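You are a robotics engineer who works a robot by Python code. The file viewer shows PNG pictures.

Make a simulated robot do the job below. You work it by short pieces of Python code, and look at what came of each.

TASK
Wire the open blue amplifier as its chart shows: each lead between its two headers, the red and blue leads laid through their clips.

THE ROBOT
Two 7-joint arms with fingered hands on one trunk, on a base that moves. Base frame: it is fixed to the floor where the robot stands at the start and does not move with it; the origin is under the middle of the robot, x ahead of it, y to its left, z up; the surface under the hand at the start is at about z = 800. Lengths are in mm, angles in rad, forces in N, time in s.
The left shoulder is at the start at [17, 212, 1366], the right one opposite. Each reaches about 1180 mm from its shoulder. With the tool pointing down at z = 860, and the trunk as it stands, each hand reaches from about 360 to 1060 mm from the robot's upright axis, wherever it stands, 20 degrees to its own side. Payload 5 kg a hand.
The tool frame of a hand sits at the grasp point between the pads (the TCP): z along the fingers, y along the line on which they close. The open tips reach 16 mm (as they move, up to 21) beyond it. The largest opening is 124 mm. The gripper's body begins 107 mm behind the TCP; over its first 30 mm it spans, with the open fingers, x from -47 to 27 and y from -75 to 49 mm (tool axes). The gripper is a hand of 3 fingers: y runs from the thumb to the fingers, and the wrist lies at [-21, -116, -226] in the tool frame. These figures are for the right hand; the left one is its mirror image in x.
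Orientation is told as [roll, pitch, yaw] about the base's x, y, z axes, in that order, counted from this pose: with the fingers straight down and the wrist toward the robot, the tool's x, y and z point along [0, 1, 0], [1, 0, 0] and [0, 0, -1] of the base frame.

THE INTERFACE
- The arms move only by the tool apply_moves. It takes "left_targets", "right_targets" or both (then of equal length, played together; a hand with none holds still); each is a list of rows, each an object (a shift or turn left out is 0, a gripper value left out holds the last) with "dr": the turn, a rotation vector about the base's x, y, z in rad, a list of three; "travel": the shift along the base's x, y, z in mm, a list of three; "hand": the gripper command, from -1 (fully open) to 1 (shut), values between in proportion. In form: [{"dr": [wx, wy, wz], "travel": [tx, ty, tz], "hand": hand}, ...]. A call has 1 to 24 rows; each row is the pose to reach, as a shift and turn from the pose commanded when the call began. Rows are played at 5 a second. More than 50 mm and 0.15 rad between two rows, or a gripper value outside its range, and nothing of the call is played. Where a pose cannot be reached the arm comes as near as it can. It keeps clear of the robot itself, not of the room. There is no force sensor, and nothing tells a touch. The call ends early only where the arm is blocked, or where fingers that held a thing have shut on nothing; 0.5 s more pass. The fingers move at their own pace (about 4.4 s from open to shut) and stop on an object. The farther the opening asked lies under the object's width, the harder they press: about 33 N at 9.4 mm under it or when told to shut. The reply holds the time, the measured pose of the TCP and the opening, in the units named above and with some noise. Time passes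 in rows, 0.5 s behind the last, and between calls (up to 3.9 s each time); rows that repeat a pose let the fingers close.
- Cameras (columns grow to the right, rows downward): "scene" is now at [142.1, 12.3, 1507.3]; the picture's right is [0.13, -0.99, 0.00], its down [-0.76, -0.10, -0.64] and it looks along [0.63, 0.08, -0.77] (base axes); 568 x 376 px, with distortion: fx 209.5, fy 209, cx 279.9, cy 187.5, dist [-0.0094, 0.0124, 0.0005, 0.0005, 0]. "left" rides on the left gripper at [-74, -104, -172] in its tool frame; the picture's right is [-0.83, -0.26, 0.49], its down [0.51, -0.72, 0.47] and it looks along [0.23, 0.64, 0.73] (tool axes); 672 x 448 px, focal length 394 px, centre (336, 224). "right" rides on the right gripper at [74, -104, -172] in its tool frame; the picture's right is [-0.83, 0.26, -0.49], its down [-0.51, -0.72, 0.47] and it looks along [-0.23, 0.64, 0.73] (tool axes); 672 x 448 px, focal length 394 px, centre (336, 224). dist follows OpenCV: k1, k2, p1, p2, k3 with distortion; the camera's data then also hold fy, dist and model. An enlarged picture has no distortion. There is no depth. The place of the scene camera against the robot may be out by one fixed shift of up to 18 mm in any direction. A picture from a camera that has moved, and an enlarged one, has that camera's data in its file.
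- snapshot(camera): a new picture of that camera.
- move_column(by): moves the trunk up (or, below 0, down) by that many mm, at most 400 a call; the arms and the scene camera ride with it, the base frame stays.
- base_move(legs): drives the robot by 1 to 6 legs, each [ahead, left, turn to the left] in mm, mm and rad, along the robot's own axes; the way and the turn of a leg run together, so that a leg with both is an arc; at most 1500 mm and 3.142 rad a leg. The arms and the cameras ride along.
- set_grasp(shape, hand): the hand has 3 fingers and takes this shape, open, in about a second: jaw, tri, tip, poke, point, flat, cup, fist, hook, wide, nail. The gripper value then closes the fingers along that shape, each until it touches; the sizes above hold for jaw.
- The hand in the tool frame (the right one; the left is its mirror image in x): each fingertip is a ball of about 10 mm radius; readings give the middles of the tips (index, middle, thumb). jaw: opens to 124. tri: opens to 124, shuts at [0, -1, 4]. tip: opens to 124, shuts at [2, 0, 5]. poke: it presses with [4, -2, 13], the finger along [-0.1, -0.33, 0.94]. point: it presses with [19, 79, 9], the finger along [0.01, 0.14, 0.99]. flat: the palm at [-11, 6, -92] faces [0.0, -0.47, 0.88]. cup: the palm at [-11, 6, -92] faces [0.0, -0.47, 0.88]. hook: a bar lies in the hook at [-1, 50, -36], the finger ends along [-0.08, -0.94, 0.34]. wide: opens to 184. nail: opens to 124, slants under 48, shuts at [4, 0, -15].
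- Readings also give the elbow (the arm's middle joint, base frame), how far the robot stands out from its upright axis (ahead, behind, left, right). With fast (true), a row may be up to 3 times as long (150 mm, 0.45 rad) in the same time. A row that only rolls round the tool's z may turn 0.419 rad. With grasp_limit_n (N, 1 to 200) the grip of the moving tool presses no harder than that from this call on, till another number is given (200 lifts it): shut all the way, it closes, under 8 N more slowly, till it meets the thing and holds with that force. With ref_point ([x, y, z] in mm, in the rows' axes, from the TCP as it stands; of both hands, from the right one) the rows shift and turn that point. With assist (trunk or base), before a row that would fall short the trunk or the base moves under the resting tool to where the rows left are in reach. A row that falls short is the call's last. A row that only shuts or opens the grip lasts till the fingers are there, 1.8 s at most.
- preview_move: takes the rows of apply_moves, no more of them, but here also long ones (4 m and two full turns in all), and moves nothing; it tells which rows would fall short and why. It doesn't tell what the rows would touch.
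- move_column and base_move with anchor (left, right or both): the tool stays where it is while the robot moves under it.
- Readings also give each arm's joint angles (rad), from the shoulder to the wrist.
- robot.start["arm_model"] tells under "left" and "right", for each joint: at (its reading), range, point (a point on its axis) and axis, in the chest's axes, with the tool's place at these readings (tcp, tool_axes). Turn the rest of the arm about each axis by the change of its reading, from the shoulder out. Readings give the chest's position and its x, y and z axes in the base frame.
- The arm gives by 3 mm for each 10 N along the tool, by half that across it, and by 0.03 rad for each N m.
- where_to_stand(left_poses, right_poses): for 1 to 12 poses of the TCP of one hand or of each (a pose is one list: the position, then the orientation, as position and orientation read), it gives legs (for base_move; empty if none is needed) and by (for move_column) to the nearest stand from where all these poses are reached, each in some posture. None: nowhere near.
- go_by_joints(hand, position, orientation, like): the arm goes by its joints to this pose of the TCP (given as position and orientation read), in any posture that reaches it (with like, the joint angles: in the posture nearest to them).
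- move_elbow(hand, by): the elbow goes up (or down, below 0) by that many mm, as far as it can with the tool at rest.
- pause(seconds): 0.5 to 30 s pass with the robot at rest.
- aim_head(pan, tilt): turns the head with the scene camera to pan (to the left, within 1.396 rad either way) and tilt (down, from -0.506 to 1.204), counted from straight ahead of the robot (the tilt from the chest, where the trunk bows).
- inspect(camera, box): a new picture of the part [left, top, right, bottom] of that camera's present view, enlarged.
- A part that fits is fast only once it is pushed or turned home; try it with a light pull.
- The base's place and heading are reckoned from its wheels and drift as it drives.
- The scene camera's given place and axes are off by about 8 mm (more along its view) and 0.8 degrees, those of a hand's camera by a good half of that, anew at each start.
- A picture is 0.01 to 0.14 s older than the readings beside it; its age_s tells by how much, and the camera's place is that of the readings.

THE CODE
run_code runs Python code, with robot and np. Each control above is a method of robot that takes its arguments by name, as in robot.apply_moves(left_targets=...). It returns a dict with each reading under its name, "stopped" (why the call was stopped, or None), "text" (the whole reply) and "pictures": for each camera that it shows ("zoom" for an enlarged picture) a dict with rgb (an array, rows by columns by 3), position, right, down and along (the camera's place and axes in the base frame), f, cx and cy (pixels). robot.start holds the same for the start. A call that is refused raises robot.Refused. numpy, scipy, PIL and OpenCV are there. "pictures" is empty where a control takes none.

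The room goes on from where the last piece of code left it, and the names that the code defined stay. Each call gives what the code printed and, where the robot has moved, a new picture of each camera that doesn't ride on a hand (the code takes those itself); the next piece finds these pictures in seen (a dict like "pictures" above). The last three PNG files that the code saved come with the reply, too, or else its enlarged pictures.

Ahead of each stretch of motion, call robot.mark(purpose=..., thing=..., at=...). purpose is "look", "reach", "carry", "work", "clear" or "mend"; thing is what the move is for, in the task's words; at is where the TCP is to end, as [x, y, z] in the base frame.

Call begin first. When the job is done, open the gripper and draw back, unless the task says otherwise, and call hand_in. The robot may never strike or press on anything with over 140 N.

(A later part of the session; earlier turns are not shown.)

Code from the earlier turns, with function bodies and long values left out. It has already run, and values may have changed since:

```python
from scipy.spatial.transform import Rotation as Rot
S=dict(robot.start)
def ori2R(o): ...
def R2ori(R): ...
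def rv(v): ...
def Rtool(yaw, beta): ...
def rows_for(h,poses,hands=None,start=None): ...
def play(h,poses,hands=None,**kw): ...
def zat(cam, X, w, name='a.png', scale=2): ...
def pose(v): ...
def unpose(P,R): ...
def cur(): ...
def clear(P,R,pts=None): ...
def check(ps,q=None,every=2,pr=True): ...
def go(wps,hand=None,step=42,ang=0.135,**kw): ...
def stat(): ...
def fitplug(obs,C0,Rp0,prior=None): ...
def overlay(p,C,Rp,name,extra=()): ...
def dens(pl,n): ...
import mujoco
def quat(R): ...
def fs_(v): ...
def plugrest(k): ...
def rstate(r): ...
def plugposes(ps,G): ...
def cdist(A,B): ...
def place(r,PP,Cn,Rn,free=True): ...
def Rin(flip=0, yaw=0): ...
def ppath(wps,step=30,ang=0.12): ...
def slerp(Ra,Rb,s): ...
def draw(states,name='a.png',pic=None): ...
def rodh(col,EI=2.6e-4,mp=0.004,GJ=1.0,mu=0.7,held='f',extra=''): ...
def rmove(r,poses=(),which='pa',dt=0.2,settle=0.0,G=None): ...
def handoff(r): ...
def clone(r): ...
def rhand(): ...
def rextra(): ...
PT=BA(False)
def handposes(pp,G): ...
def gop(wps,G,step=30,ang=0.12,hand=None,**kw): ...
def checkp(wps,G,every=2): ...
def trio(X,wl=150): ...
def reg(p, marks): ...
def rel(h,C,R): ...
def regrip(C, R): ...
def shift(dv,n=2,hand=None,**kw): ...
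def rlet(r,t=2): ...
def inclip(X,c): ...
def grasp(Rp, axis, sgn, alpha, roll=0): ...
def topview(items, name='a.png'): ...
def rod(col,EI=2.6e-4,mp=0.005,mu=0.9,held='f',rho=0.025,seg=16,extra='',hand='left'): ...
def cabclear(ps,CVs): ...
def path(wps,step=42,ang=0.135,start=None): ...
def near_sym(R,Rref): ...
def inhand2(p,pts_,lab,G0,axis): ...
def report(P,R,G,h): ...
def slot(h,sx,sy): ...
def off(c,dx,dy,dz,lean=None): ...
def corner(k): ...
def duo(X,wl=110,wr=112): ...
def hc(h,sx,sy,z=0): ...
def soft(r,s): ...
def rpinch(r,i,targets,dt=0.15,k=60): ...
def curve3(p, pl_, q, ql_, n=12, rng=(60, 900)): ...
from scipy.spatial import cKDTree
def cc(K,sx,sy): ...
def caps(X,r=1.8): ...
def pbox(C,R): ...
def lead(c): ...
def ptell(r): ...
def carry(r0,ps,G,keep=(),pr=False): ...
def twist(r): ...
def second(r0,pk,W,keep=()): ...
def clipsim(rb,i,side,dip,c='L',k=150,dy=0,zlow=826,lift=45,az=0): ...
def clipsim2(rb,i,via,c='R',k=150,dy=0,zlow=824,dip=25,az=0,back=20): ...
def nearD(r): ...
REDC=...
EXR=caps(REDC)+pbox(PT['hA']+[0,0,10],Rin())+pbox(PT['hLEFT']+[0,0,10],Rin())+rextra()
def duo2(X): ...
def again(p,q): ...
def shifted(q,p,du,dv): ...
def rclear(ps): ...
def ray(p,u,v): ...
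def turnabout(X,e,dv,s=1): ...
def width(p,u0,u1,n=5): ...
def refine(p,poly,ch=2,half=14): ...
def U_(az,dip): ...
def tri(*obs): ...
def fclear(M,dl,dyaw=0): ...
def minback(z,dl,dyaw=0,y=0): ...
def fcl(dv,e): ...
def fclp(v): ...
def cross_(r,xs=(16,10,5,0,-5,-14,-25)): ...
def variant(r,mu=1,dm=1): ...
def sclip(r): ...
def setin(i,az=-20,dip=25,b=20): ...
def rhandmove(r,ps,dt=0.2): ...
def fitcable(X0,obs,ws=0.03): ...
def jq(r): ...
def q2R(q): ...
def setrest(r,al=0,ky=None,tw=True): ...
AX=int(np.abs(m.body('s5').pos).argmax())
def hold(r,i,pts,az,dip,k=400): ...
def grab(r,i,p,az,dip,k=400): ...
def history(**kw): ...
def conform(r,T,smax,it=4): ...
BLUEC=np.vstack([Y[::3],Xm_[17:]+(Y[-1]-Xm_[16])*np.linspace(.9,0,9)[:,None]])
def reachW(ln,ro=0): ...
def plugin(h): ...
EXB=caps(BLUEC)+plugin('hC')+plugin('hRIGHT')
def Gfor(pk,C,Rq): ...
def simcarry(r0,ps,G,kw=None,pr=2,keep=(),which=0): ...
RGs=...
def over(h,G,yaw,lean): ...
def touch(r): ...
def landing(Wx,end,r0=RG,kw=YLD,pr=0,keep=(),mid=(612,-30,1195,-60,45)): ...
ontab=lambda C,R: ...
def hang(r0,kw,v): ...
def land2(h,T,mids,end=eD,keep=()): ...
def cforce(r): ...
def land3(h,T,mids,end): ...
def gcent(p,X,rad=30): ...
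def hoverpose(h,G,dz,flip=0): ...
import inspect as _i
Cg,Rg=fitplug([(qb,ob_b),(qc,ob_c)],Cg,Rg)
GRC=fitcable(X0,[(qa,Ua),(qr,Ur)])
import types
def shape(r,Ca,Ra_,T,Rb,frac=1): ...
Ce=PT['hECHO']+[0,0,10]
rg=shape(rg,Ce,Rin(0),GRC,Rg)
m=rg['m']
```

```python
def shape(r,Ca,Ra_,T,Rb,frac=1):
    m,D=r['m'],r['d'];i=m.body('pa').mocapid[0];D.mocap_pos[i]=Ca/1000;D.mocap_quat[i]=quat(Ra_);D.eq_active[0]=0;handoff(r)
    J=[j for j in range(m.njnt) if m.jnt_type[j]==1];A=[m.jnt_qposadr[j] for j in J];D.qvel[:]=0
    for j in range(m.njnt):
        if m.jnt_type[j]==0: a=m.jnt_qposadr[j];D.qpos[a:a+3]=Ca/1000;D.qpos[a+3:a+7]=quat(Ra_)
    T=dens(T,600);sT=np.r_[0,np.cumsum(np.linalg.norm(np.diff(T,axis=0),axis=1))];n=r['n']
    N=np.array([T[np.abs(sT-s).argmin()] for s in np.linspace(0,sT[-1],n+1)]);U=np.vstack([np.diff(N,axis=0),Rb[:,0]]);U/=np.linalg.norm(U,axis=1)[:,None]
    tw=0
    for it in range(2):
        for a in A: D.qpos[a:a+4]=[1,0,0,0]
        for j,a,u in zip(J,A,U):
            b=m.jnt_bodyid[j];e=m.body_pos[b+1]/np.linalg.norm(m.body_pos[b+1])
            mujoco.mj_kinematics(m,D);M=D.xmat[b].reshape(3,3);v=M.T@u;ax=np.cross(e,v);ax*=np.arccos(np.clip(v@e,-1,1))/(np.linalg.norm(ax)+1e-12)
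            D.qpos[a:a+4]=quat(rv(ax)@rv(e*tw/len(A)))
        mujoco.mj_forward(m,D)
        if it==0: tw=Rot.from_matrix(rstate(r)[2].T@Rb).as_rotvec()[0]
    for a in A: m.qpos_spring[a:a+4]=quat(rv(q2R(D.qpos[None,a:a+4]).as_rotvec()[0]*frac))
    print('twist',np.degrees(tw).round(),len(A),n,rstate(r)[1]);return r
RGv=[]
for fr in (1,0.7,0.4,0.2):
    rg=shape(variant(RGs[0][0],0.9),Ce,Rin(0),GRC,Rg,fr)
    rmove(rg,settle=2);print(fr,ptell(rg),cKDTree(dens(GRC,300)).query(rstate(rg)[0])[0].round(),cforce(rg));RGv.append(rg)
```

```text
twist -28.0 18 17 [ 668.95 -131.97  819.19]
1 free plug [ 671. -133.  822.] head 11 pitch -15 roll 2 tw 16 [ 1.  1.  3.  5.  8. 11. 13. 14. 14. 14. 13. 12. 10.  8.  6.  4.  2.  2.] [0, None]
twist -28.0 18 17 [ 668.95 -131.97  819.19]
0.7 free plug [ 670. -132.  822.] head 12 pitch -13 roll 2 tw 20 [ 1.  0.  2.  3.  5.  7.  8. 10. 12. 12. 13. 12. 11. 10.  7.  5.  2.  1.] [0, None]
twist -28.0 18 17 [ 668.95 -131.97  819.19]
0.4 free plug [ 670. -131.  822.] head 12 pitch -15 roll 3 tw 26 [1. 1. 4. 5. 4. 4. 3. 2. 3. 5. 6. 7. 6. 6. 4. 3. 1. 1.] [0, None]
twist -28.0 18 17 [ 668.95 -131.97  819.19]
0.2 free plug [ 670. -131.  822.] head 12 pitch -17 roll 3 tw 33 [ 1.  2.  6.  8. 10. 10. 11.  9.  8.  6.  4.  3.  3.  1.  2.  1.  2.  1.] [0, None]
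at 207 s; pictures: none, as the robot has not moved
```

```python
c=cur();print(c)
hd=np.degrees(np.arctan2(Rg[1,0],Rg[0,0]))
pk=np.r_[Cg+Rg@[-2,0,4],-90+hd,28,0];print(pk)
c1=c+[0,0,-3,0,0,0]
hov=pk+[-8,-1.5,28,0,0,0]
W=[[c[0]+18,c[1]+3,c[2]+22,c[3],-40,0],[630,-262,905,-81,-20,0],[660,-195,915,-80,8,0],[660,-140,888,pk[3],24,0],hov]
ps=path(W,start=c1)
check(ps,every=1)
print('red',cabclear(ps,[REDC]));print('blue',cabclear(ps,[BLUEC]));print('green',cabclear(ps,[GRC]))
print(cabclear([pose(pk)],[REDC]),cabclear([pose(pk)],[BLUEC]),cabclear([pose(pk)],[GRC]),clear(*pose(pk)))
Gp=Gfor(pk,Cg,Rg);hD=hoverpose('hD',Gp,10);print(hD,cabclear([pose(hD)],[BLUEC]),clear(*pose(hD)))
for dz in(20,26,40): print(dz,cabclear([pose(hoverpose('hD',Gp,dz))],[BLUEC]))
```

```text
[ 574.06 -294.66  841.01    2.24   32.89 -178.99]
[ 669.1  -130.28  826.08  -79.38   28.      0.  ]
0 [ 574 -295  838   -2   29 -173] [ 1.2  -0.15 -1.54  0.96  1.89 -1.05 -0.33] [ 524  202 1123] err 0.0 [(15, 'floor', 0), (21, 'sinkR', 13)]
1 [ 574 -295  838   -2   26 -166] [ 1.25 -0.22 -1.59  0.89  1.87 -1.12 -0.32] [ 527  172 1145] err 0.0 [(13, 'floor', 0), (23, 'sinkR', 13)]
2 [ 574 -295  838   -2   23 -159] [ 1.29 -0.3  -1.64  0.81  1.84 -1.21 -0.31] [ 524  138 1164] err 0.0 [(11, 'floor', 0), (23, 'table', 0)]
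3 [ 574 -295  838   -2   19 -152] [ 1.32 -0.38 -1.69  0.7   1.82 -1.3  -0.32] [ 514   99 1181] err 0.0 [(9, 'floor', 0), (15, 'roomR', 14)]
4 [ 574 -295  838   -2   16 -145] [ 1.32 -0.38 -1.69  0.57  1.82 -1.3  -0.29] [ 514   99 1181] err 59.0 [(3, 'roomR', 14), (7, 'floor', 0)]
5 [ 574 -295  839   -2   13 -138] [ 1.07 -0.38 -1.51  0.45  1.41 -1.72 -0.24] [ 459   99 1094] err 197.4 [(-7, 'roomR', 14), (-2, 'trafo', 25)]
6 [ 575 -295  839   -2   10 -131] [ 1.22 -0.38 -1.54  0.68  1.36 -1.7  -0.07] [ 496   99 1147] err 103.4 [(-33, 'roomR', 18), (4, 'floor', 0)]
7 [ 575 -295  839   -2    6 -124] [ 1.47 -0.38 -1.84  0.16  1.66 -1.7  -0.07] [ 535  100 1235] err 347.1 [(-64, 'roomR', 18), (2, 'wallR', 3)]
8 [ 575 -295  840   -2    3 -117] [ 1.24 -0.38 -1.54  0.16  1.32 -1.87 -0.07] [ 501   99 1157] err 303.4 [(-93, 'roomR', 18), (-6, 'wallR', 3)]
9 [ 575 -294  840   -2    0 -110] [ 1.24 -0.38 -1.54  0.16  1.26 -1.87 -0.07] [ 501   99 1157] err 315.1 [(-113, 'roomR', 18), (-9, 'wallR', 3)]
10 [ 576 -294  840   -2   -3 -103] [ 1.24 -0.38 -1.54  0.16  1.26 -1.87 -0.07] [ 501   99 1157] err 315.2 [(-94, 'roomR', 17), (-12, 'wallR', 3)]
11 [ 576 -294  841   -2   -6  -95] [ 1.24 -0.38 -1.54  0.16  1.26 -1.87 -0.07] [ 501   99 1157] err 315.2 [(-95, 'roomR', 17), (-15, 'floor', 2)]
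12 [ 576 -294  841   -2   -9  -88] [ 1.24 -0.38 -1.54  0.16  1.26 -1.87 -0.07] [ 501   99 1157] err 315.1 [(-84, 'roomR', 17), (-13, 'floor', 2)]
13 [ 577 -294  842   -2  -12  -81] [ 1.24 -0.38 -1.54  0.16  1.26 -1.87 -0.07] [ 501   99 1157] err 314.8 [(-85, 'roomR', 16), (-17, 'table', 3)]
14 [ 577 -294  843   -2  -14  -74] [ 1.24 -0.38 -1.54  0.16  1.26 -1.87 -0.07] [ 501   99 1157] err 314.5 [(-86, 'roomR', 16), (-24, 'table', 3)]
15 [ 578 -294  843   -2  -17  -67] [ 1.24 -0.38 -1.54  0.16  1.26 -1.87 -0.07] [ 501   99 1157] err 314.1 [(-85, 'roomR', 16), (-32, 'table', 13)]
16 [ 578 -294  844   -2  -20  -60] [ 1.24 -0.38 -1.54  0.16  1.26 -1.87 -0.07] [ 501   99 1157] err 313.5 [(-80, 'roomR', 16), (-42, 'table', 13)]
17 [ 579 -294  845   -2  -23  -52] [ 1.24 -0.38 -1.54  0.16  1.26 -1.87 -0.07] [ 501   99 1157] err 312.9 [(-82, 'roomR', 17), (-50, 'table', 13)]
18 [ 580 -294  846   -2  -25  -45] [ 1.24 -0.38 -1.54  0.16  1.26 -1.87 -0.07] [ 501   99 1157] err 312.3 [(-92, 'roomR', 17), (-59, 'table', 4)]
19 [ 581 -294  847   -2  -28  -38] [ 1.24 -0.38 -1.54  0.16  1.26 -1.87 -0.07] [ 501   99 1157] err 311.5 [(-97, 'roomR', 17), (-66, 'table', 14)]
20 [ 582 -294  849   -2  -30  -31] [ 1.24 -0.38 -1.54  0.16  1.26 -1.87 -0.07] [ 501   99 1157] err 310.7 [(-81, 'roomR', 17), (-76, 'table', 14)]
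21 [ 583 -293  851   -2  -33  -23] [ 1.24 -0.38 -1.54  0.16  1.26 -1.87 -0.07] [ 501   99 1157] err 309.8 [(-103, 'roomR', 18), (-76, 'table', 14)]
22 [ 584 -293  853   -2  -35  -16] [ 1.24 -0.38 -1.54  0.16  1.26 -1.87 -0.07] [ 501   99 1157] err 308.8 [(-103, 'roomR', 18), (-82, 'table', 15)]
23 [ 586 -293  855   -3  -38   -9] [ 1.24 -0.38 -1.54  0.16  1.26 -1.87 -0.07] [ 501   99 1157] err 307.7 [(-86, 'table', 15), (-75, 'roomR', 18)]
24 [ 590 -292  861   -3  -40   -1] [ 1.24 -0.38 -1.54  0.16  1.26 -1.87 -0.07] [ 501   99 1157] err 306.2 [(-91, 'table', 16), (-43, 'roomR', 18)]
25 [ 595 -290  868    5  -39    1] [ 1.24 -0.38 -1.54  0.16  1.26 -1.87 -0.07] [ 501   99 1157] err 304.8 [(-84, 'table', 16), (-56, 'roomR', 18)]
26 [ 598 -289  871   14  -38    3] [ 1.24 -0.38 -1.54  0.16  1.26 -1.87 -0.07] [ 501   99 1157] err 304.1 [(-74, 'table', 16), (-72, 'roomR', 18)]
27 [ 600 -288  875   22  -37    4] [ 1.24 -0.38 -1.54  0.16  1.26 -1.87 -0.07] [ 501   99 1157] err 303.2 [(-85, 'roomR', 18), (-70, 'table', 15)]
28 [ 602 -286  878   30  -35    6] [ 1.24 -0.38 -1.54  0.16  1.26 -1.87 -0.07] [ 501   99 1157] err 302.4 [(-94, 'roomR', 18), (-68, 'table', 15)]
29 [ 605 -285  881   38  -33    7] [ 1.24 -0.38 -1.54  0.16  1.26 -1.87 -0.07] [ 501   99 1157] err 301.3 [(-100, 'roomR', 18), (-66, 'table', 15)]
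30 [ 607 -283  884   46  -31    8] [ 1.24 -0.38 -1.54  0.16  1.26 -1.87 -0.07] [ 501   99 1157] err 300.1 [(-101, 'roomR', 18), (-64, 'table', 15)]
31 [ 610 -281  887   54  -28    9] [ 1.24 -0.38 -1.54  0.16  1.26 -1.87 -0.07] [ 501   99 1157] err 298.7 [(-98, 'roomR', 18), (-63, 'table', 15)]
32 [ 613 -278  890   61  -26    9] [ 1.24 -0.38 -1.54  0.16  1.26 -1.87 -0.07] [ 501   99 1157] err 297.0 [(-90, 'roomR', 18), (-61, 'table', 15)]
33 [ 616 -276  894   69  -23   10] [ 1.24 -0.38 -1.54  0.16  1.26 -1.87 -0.07] [ 501   99 1157] err 294.9 [(-78, 'roomR', 18), (-62, 'table', 16)]
34 [ 620 -272  897   76  -19   10] [ 1.24 -0.38 -1.54  0.16  1.26 -1.87 -0.07] [ 501   99 1157] err 291.9 [(-72, 'table', 16), (-59, 'roomR', 18)]
35 [ 625 -267  902   82  -14   10] [ 1.24 -0.38 -1.54  0.16  1.26 -1.87 -0.07] [ 501   99 1157] err 287.1 [(-78, 'table', 16), (-33, 'roomR', 18)]
36 [ 637 -254  908   82   -7   10] [ 1.24 -0.38 -1.54  0.16  1.26 -1.87 -0.07] [ 501   99 1157] err 274.7 [(-111, 'table', 17), (-20, 'floor', 14)]
37 [ 647 -236  911   80    0   10] [ 1.24 -0.38 -1.54  0.16  1.26 -1.87 -0.07] [ 501   99 1157] err 258.1 [(-113, 'table', 17), (-22, 'floor', 14)]
38 [ 655 -217  914   79    8   10] [ 1.24 -0.38 -1.54  0.16  1.26 -1.87 -0.07] [ 501   99 1157] err 240.7 [(-110, 'table', 17), (-25, 'floor', 14)]
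39 [ 660 -197  915   77   15   10] [ 1.24 -0.38 -1.54  0.16  1.26 -1.87 -0.07] [ 501   99 1157] err 222.0 [(-105, 'table', 17), (-29, 'floor', 14)]
40 [ 660 -171  909   75   23   11] [ 1.24 -0.38 -1.54  0.16  1.26 -1.87 -0.07] [ 501   99 1157] err 196.2 [(-104, 'table', 17), (-29, 'floor', 14)]
41 [ 660 -143  892   73   30   11] [ 1.24 -0.38 -1.54  0.16  1.26 -1.87 -0.07] [ 501   99 1157] err 163.6 [(-108, 'table', 17), (-18, 'floor', 14)]
42 [ 661 -132  854   72   36   12] [ 1.24 -0.38 -1.54  0.16  1.26 -1.87 -0.07] [ 501   99 1157] err 137.1 [(-107, 'table', 16), (-19, 'floor', 7)]
red [(113, 7), (121, 6), (125, 6), (130, 6), (133, 5), (135, 5), (137, 5), (139, 5), (141, 5), (143, 5), (145, 5), (148, 5), (150, 5), (149, 0), (146, 0), (144, 0), (141, 0), (139, 0), (136, 0), (134, 0), (133, 0), (131, 1), (127, 1), (121, 2), (113, 2), (114, 2), (117, 2), (121, 2), (124, 2), (129, 2), (132, 1), (134, 1), (137, 1), (139, 0), (141, 0), (142, 5), (126, 8), (101, 8), (75, 8), (50, 8), (27, 8), (9, 4), (18, 3)]
blue [(21, 7), (31, 7), (41, 7), (50, 6), (55, 6), (59, 6), (64, 6), (67, 5), (69, 5), (70, 5), (72, 5), (74, 5), (76, 5), (79, 5), (79, 0), (76, 0), (73, 0), (71, 0), (68, 0), (65, 12), (57, 12), (50, 12), (42, 12), (34, 12), (26, 12), (23, 12), (23, 2), (21, 2), (20, 2), (21, 2), (23, 2), (26, 2), (29, 2), (32, 2), (34, 3), (31, 3), (12, 4), (-2, 4), (2, 7), (8, 6), (27, 6), (51, 7), (66, 6)]
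green [(11, 5), (10, 5), (8, 5), (7, 5), (5, 5), (4, 5), (2, 5), (0, 5), (0, 5), (-1, 5), (-3, 5), (-3, 5), (-3, 5), (-2, 5), (-1, 5), (0, 5), (2, 5), (3, 5), (5, 5), (7, 5), (8, 5), (10, 5), (11, 0), (12, 0), (14, 0), (21, 0), (22, 5), (22, 5), (22, 5), (22, 5), (22, 6), (19, 6), (16, 6), (14, 6), (13, 7), (6, 7), (17, 7), (39, 7), (42, 4), (11, 14), (-7, 8), (-2, 7), (-4, 6)]
[(39, 2)] [(71, 5)] [(-9, 5)] [(-135, 'table', 16), (-17, 'floor', 6)]
[ 631.15 -174.73  841.54  128.7    27.02  -70.23] [(25, 0)] [(-64, 'sinkL', 18), (-35, 'table', 13)]
20 [(24, 0)]
26 [(23, 0)]
40 [(22, 0)]
at 207 s; pictures: none, as the robot has not moved
```

```python
import dis
def gl(co):
    s={i.argval for i in dis.get_instructions(co) if i.opname=='LOAD_GLOBAL'}
    for k in co.co_consts:
        if hasattr(k,'co_code'): s|=gl(k)
    return s
use={}
for k,v in list(globals().items()):
    if isinstance(v,types.FunctionType) and v.__globals__ is globals():
        for g in gl(v.__code__):
            if g in globals() and not isinstance(globals()[g],(types.FunctionType,types.ModuleType,type)): use.setdefault(g,[]).append(k)
print(use)
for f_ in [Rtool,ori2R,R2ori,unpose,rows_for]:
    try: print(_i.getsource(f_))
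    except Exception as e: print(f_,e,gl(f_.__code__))
```

```text
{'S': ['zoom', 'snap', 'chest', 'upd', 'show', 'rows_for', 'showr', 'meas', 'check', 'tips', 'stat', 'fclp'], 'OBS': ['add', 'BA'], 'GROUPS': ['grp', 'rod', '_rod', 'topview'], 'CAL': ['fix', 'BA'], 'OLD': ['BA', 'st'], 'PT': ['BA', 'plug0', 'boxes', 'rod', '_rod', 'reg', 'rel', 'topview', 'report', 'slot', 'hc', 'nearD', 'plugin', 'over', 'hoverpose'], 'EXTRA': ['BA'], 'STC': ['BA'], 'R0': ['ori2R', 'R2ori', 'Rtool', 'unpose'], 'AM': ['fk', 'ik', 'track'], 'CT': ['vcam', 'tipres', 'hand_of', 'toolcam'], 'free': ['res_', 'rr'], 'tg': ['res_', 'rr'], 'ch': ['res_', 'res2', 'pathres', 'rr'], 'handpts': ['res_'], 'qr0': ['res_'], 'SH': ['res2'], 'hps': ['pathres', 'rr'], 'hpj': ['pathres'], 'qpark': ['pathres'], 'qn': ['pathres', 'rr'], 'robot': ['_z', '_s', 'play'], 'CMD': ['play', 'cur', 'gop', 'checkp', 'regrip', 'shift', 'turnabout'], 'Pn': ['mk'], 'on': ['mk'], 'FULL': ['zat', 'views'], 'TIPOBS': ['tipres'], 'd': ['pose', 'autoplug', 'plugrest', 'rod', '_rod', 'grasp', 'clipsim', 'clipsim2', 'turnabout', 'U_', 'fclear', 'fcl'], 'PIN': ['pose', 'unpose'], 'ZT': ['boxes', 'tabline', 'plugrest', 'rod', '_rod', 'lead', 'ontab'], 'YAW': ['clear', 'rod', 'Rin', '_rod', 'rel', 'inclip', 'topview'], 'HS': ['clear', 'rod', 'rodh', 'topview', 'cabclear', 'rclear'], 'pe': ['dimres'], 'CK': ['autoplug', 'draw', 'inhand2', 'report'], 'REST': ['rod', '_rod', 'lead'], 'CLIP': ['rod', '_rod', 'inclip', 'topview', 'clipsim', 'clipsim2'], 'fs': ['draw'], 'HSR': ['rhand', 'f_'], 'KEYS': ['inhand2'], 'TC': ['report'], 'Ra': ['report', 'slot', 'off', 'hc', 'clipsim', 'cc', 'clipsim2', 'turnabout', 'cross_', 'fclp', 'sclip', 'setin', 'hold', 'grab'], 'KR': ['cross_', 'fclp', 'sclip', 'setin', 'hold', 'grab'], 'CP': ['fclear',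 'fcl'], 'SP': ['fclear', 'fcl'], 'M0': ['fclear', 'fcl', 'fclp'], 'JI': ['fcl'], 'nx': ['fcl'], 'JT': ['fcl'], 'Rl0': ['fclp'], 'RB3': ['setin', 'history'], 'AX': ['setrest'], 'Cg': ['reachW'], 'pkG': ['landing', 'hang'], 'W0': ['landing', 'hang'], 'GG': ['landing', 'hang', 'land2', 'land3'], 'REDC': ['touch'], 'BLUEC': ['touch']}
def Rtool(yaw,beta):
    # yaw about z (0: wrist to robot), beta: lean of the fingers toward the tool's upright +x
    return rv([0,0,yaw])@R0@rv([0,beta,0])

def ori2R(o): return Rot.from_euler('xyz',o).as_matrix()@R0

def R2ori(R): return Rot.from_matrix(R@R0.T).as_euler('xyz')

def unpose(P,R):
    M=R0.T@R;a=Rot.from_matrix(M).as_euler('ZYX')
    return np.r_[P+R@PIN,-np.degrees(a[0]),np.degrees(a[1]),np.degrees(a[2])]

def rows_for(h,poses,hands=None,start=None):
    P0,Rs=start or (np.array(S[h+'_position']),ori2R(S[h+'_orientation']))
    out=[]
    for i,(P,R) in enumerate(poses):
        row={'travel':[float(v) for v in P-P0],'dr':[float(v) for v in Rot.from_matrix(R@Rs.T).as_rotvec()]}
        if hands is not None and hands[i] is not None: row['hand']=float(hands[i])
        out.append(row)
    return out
at 207 s; pictures: none, as the robot has not moved
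```

```python
R0=np.array([[0,1,0],[1,0,0],[0,0,-1.]]).T
stat()
c=cur();print(c)
c1=c+[0,0,-3,0,0,0]
hov=pk+[-8,-1.5,28,0,0,0]
W=[[c[0]+18,c[1]+3,c[2]+22,c[3],-40,0],[630,-262,905,-81,-20,0],[660,-195,915,-80,8,0],[660,-140,888,pk[3],24,0],hov]
ps=path(W,start=c1)
check(ps,every=1)
print('red',cabclear(ps,[REDC]));print('blue',cabclear(ps,[BLUEC]));print('green',cabclear(ps,[GRC]))
print(cabclear([pose(pk)],[REDC]),cabclear([pose(pk)],[BLUEC]),cabclear([pose(pk)],[GRC]),clear(*pose(pk)))
Gp=Gfor(pk,Cg,Rg);hD=hoverpose('hD',Gp,10);print(hD,cabclear([pose(hD)],[BLUEC]),clear(*pose(hD)))
for dz in(20,26,40): print(dz,cabclear([pose(hoverpose('hD',Gp,dz))],[BLUEC]))
```

```text
t 207.1 None cmd [ 574.06 -294.66  841.01  -82.57  -42.88    0.48] meas [ 572.64 -294.35  839.88  -82.87  -42.8     0.31] w 10.6 tips [[-3.4, 15.1, 5.4], [12.9, -1.3, -71.3], [1.5, -16.9, 4.0]] q [1.154, -0.138, -1.48, 0.937, 1.948, -1.052, -0.45] elb [513.4, 209.9, 1106.5]
[ 574.06 -294.66  841.01  -82.57  -42.88    0.48]
0 [ 598 -289  871  -83  -38    0] [ 1.22 -0.1  -1.49  1.02  1.91 -1.02 -0.4 ] [ 532  226 1126] err 0.0 [(33, 'sinkR', 12), (49, 'floor', 5)]
1 [ 614 -279  891  -82  -31    0] [ 1.28 -0.05 -1.53  1.15  1.82 -0.95 -0.31] [ 549  252 1150] err 0.0 [(51, 'sinkR', 12), (69, 'floor', 5)]
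2 [ 626 -267  902  -81  -23    0] [ 1.34 -0.   -1.57  1.26  1.71 -0.87 -0.22] [ 563  274 1174] err 0.0 [(61, 'sinkR', 0), (81, 'floor', 5)]
3 [ 637 -253  908  -81  -15    0] [ 1.4   0.04 -1.63  1.36  1.58 -0.81 -0.12] [ 573  293 1197] err 0.0 [(69, 'sinkR', 0), (86, 'floor', 5)]
4 [ 647 -236  911  -81   -8    0] [ 1.45  0.07 -1.68  1.46  1.43 -0.76 -0.01] [ 581  311 1219] err 0.0 [(74, 'trafo', 5), (81, 'sinkR', 0)]
5 [ 656 -217  914  -80    0    0] [ 1.49  0.11 -1.73  1.55  1.24 -0.74  0.12] [ 586  328 1237] err 0.0 [(66, 'trafo', 5), (93, 'floor', 5)]
6 [ 660 -196  915  -80    8    0] [ 1.51  0.15 -1.77  1.65  1.02 -0.75  0.26] [ 587  346 1246] err 0.0 [(62, 'trafo', 0), (94, 'floor', 0)]
7 [ 660 -170  909  -80   15    0] [ 1.5   0.19 -1.79  1.75  0.79 -0.81  0.37] [ 584  367 1240] err 0.0 [(55, 'trafo', 0), (88, 'floor', 0)]
8 [ 660 -143  892  -79   23    0] [ 1.46  0.23 -1.82  1.82  0.56 -0.87  0.44] [ 575  387 1222] err 0.0 [(45, 'trafo', 0), (71, 'floor', 0)]
9 [ 661 -132  854  -79   28    0] [ 1.4   0.24 -1.85  1.81  0.38 -0.89  0.48] [ 564  391 1191] err 0.0 [(33, 'floor', 0), (37, 'trafo', 0)]
red [(120, 6), (121, 6), (120, 6), (117, 6), (113, 6), (108, 6), (100, 6), (86, 6), (66, 6), (38, 7)]
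blue [(28, 6), (32, 6), (30, 5), (29, 5), (34, 5), (44, 5), (50, 0), (52, 0), (53, 2), (35, 3)]
green [(24, 0), (43, 0), (59, 0), (73, 0), (88, 0), (90, 5), (82, 5), (70, 5), (54, 5), (22, 0)]
[(25, 7)] [(27, 4)] [(10, 0)] [(5, 'floor', 0), (17, 'table', 0)]
[ 631.15 -174.73  841.54  -88.03  -40.75   -0.  ] [(9, 1)] [(20, 'floor', 5), (20, 'trafo', 9)]
20 [(11, 1)]
26 [(13, 1)]
40 [(14, 0)]
at 207 s; pictures: none, as the robot has not moved
```

```python
robot.mark(purpose='clear',thing='let go of the green plug in the ECHO header',at=[float(v) for v in pose(c1)[0]])
play('left',[pose(c1),pose(c1)],[None,0.6]);stat()
if S['left_opening']>20 if 'left_opening' in S else True:
    print([k for k in S if 'open' in k])
pb,pc=duo2(PT['hECHO']+[0,0,14])
```

```text
t 208.8 None cmd [ 574.06 -294.66  838.01  -82.57  -42.88    0.48] meas [ 573.63 -295.95  839.89  -82.81  -42.91    0.31] w 24.9 tips [[-2.4, 23.7, 5.0], [13.2, -5.1, -58.8], [0.3, -23.7, 3.6]] q [1.15, -0.143, -1.477, 0.927, 1.951, -1.056, -0.459] elb [510.6, 209.9, 1106.0]
[]
at 209 s; pictures: scene, b.png, c.png
```

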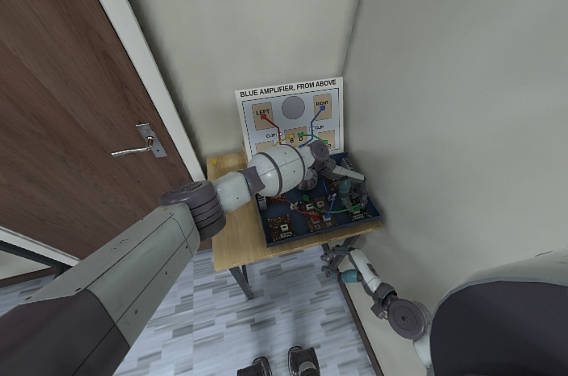

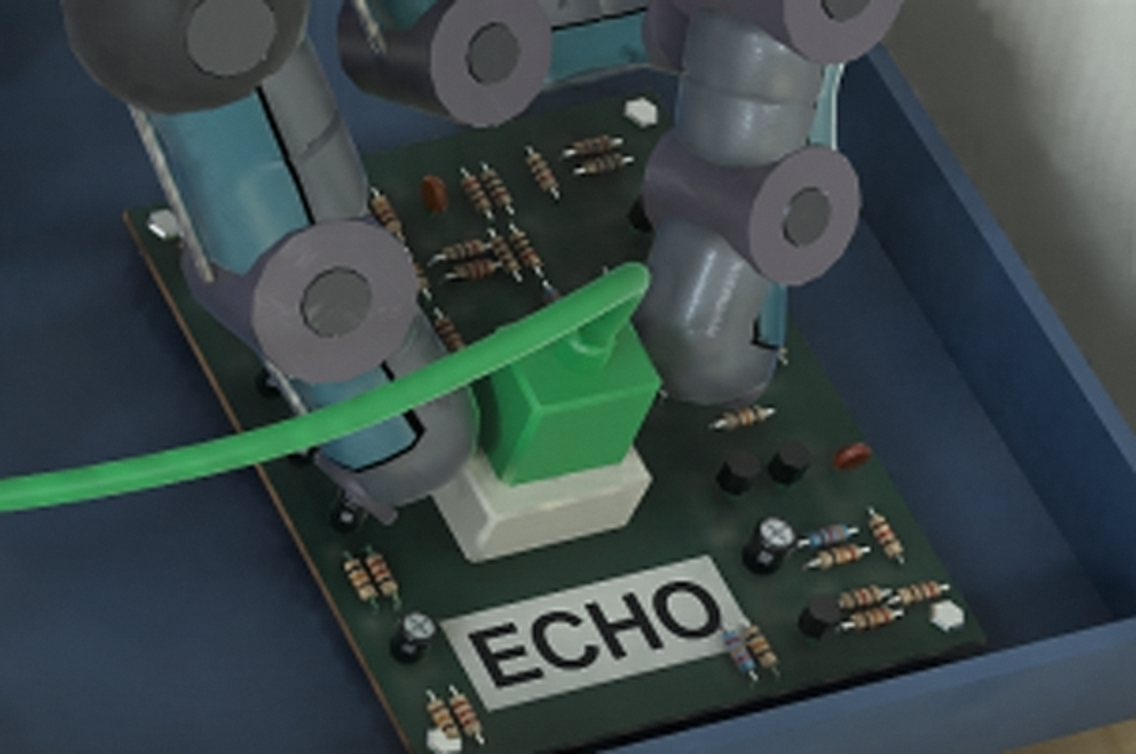

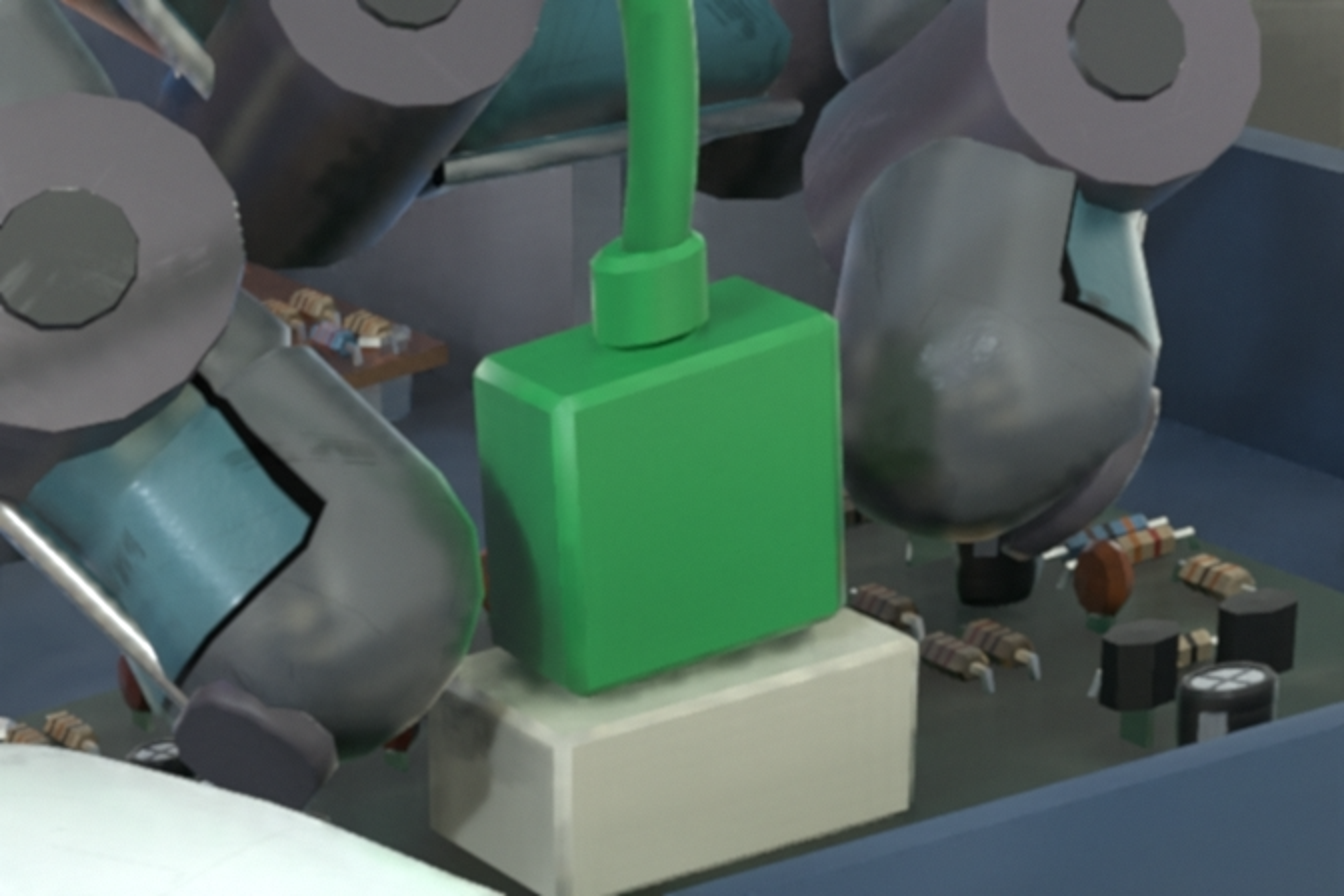

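```python
H='hECHO'
qb=reg(pb,[(hc(H,-1,-1),(651,477)),(hc(H,-1,1),(493,515))])
qc=reg(pc,[(hc(H,-1,-1),(917,636)),(hc(H,-1,1),(561,738)),(hc(H,1,1),(427,664))])
ob_b={'-+-':(534,405),'---':(662,380),'++-':(509,485),'+--':(624,459)}
ob_c={'-+-':(562,404),'---':(836,318),'-++':(472,360),'--+':(738,273),'++-':(582,698),'+--':(845,612),'+++':(492,640)}
C,R=fitplug([(qb,ob_b),(qc,ob_c)],PT[H]+[0,0,10],Rin(0));rel(H,C,R)
overlay(qc,C,R,'a.png')
pA=zat('right',PT['hA']+[0,0,10],112,'b.png');pC=zat('right',PT['hC']+[0,0,10],112,'c.png')
```

```text
scene reg [ 0.16  0.01 -0.07 -0.04  0.52 -0.07] res [ 0.07 -0.14 -0.01  0.14]
right reg [-0.48  1.07  0.58 -1.6  -0.82  0.25] res [-0.02 -0.26  0.   -0.15 -0.08  0.67]
fit rms mm 0.28 max 0.89
tongue tip from slot [ 0.09 -0.63 -7.16] centre [ 0.29  0.24 10.82] turn xyz [-2.76  0.57 -2.52]
at 209 s; pictures: a.png, b.png, c.png
```

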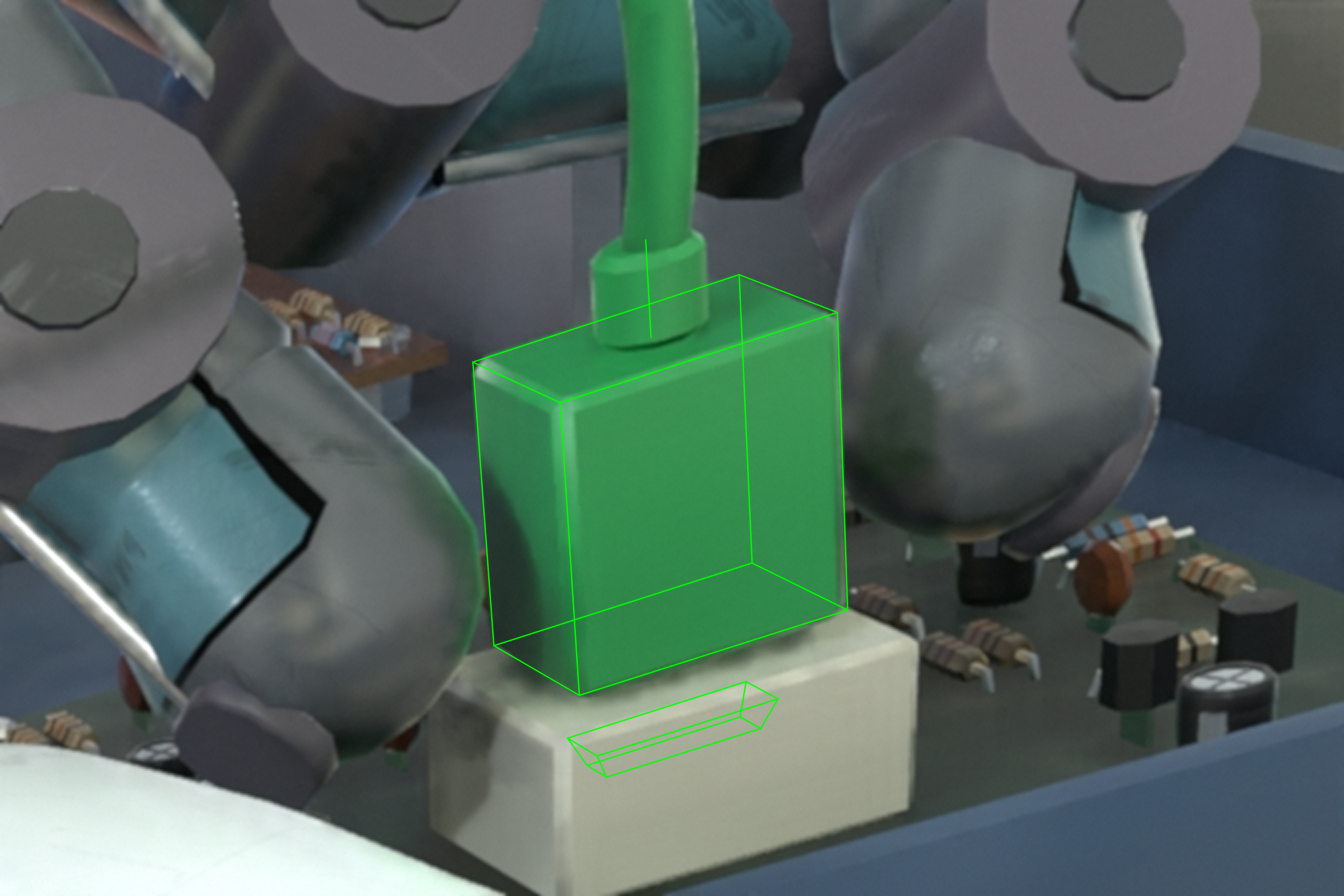

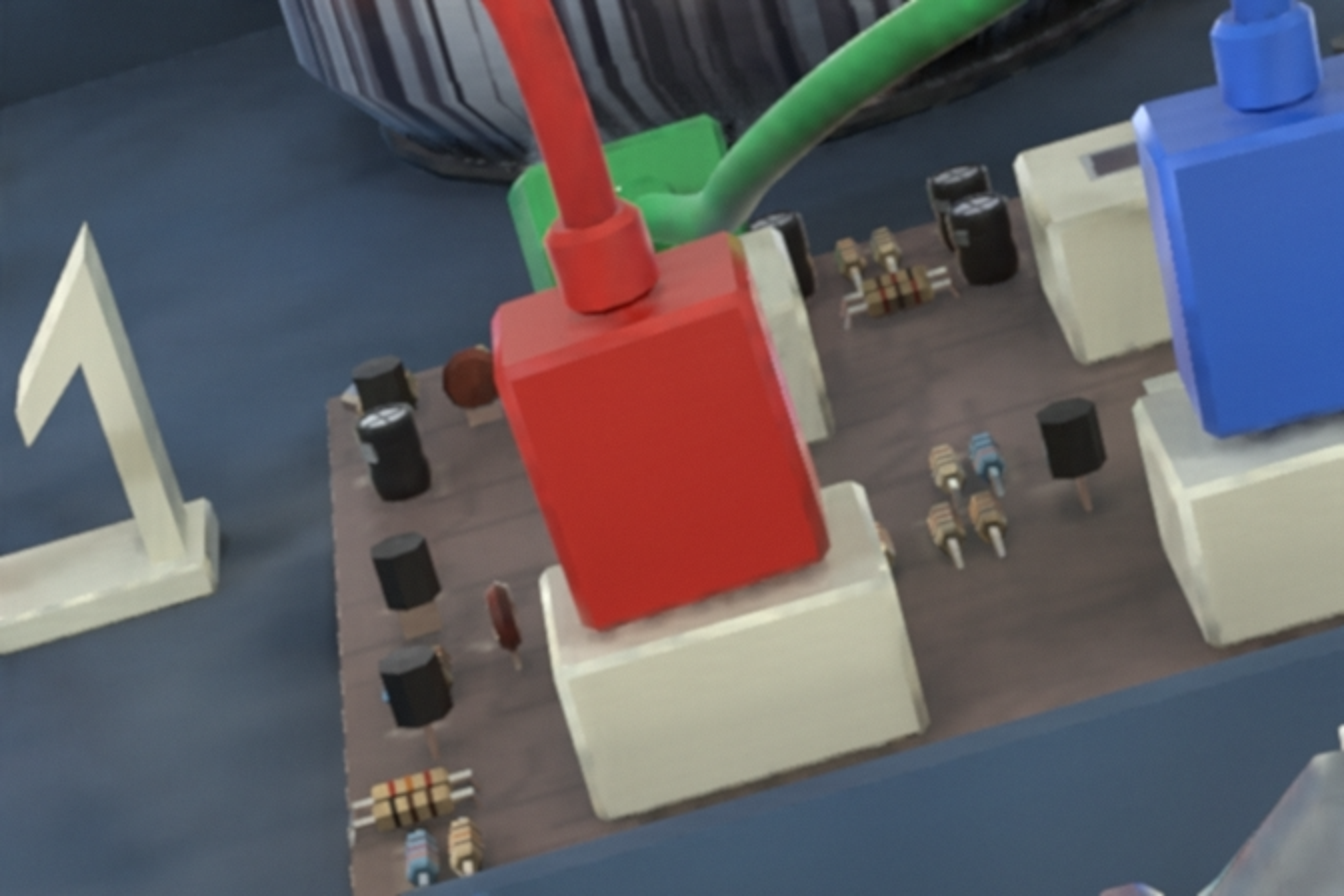

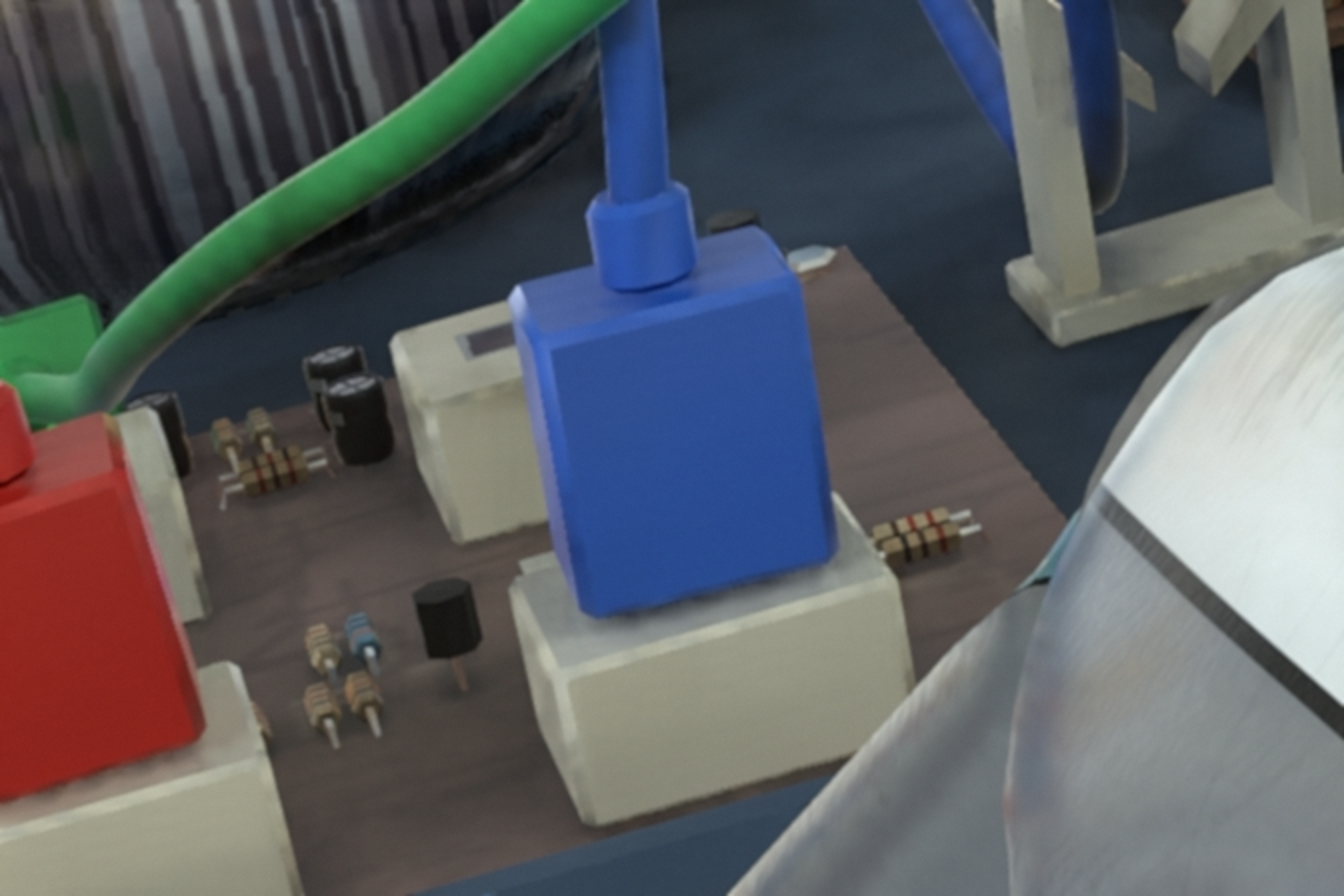

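```python
qA=reg(pA,[(hc('hA',1,1),(538,570)),(hc('hA',1,-1),(860,480)),(hc('hA',-1,1),(558,676)),(hc('hA',-1,-1),(890,577))])
qC=reg(pC,[(hc('hC',1,1),(508,582)),(hc('hC',1,-1),(834,490)),(hc('hC',-1,1),(560,677)),(hc('hC',-1,-1),(895,578))])
overlay(qA,PT['hA']+[0,0,10],Rin(0),'a.png');overlay(qC,PT['hC']+[0,0,10],Rin(0),'b.png');overlay(qc,PT['hECHO']+[0,0,10],Rin(0),'c.png')
```

```text
right reg [-1.02  0.98  0.95 -1.46 -1.02 -0.02] res [ 2.11  0.45 -1.52  0.03 -0.11 -1.14 -0.65  0.89]
right reg [-0.98  1.01  0.63 -1.12 -1.02  0.15] res [ 1.82 -0.15 -0.95 -0.42 -1.08 -0.17  0.04  0.93]
at 209 s; pictures: a.png, b.png, c.png
```

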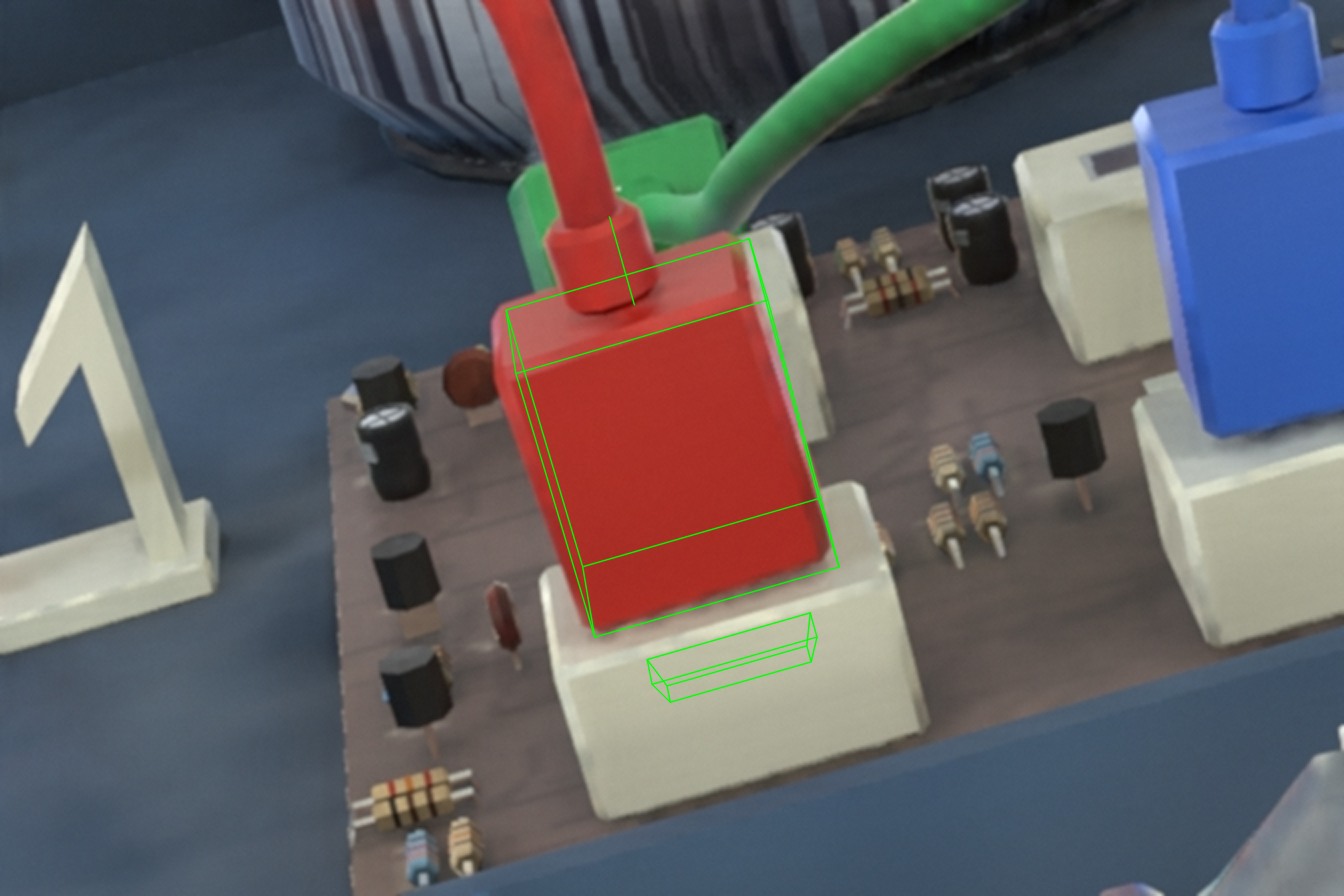

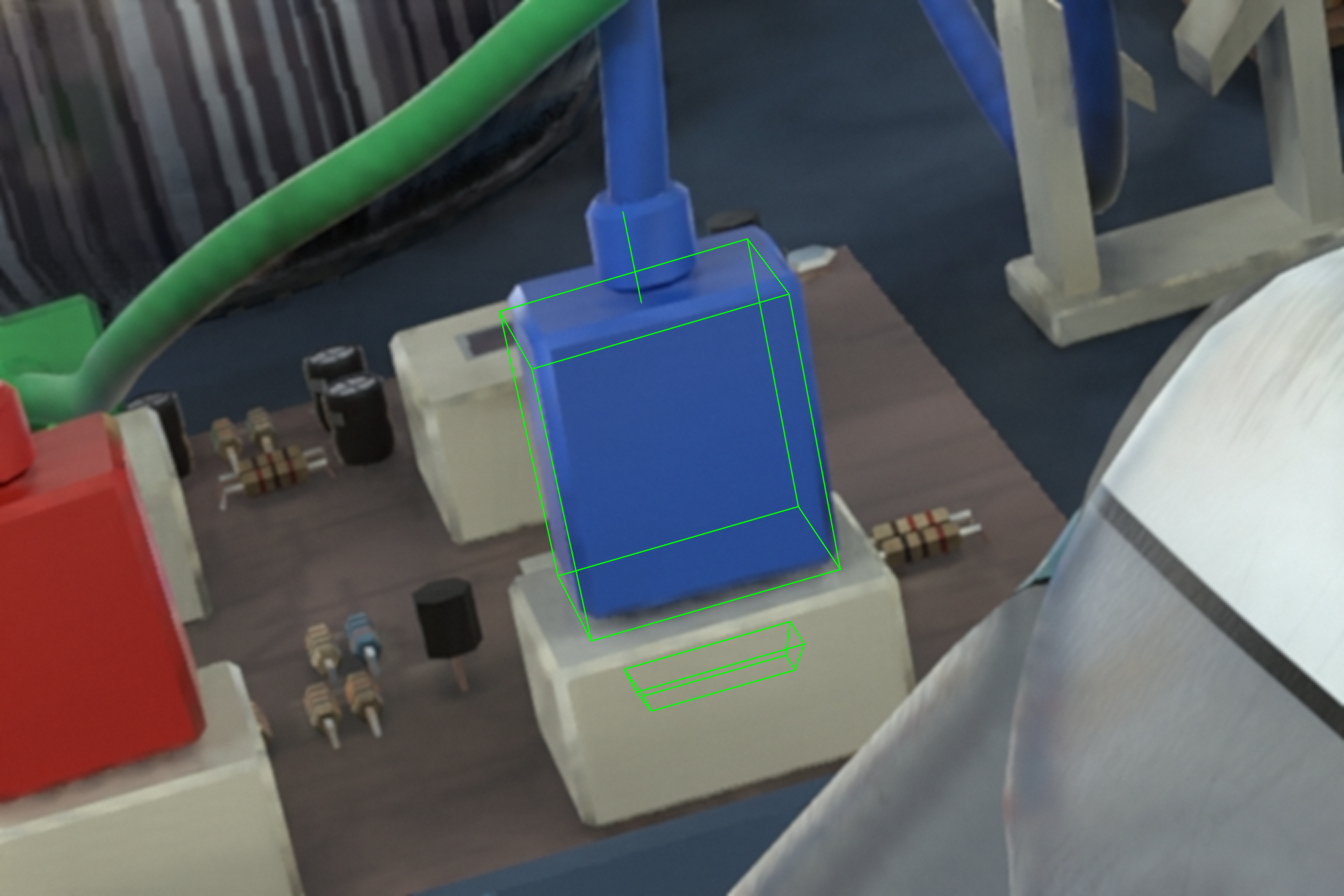

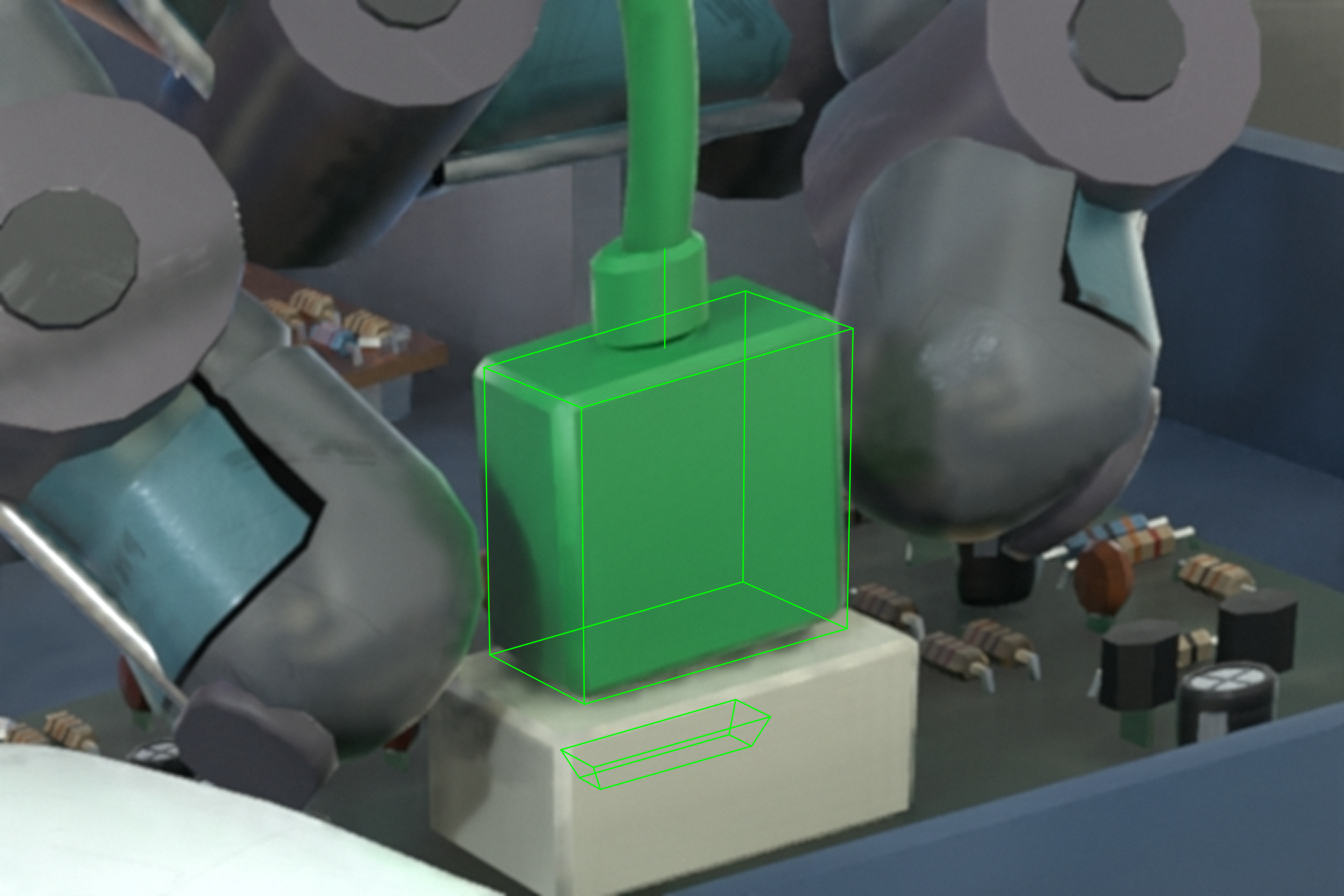

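```python
robot.mark(purpose='reach',thing='free plug of the green lead',at=[float(v) for v in pose(pk)[0]])
ps=path(W);n=len(ps)
go(W,hand=[0.6]*2+[0.55]*(n-2))
pa,pb,pc=trio(Cg)
```

```text
t 211.4 None cmd [ 661.1  -131.78  854.08  -79.38   28.      0.  ] meas [ 660.8  -131.9   854.95  -79.12   27.79   -0.39] w 26.8 tips [[-2.4, 23.7, 5.0], [13.6, -4.2, -56.5], [0.2, -25.0, 3.9]] q [1.405, 0.237, -1.861, 1.805, 0.384, -0.874, 0.496] elb [563.0, 390.0, 1195.1]
at 211 s; pictures: scene, a.png, b.png, c.png
```

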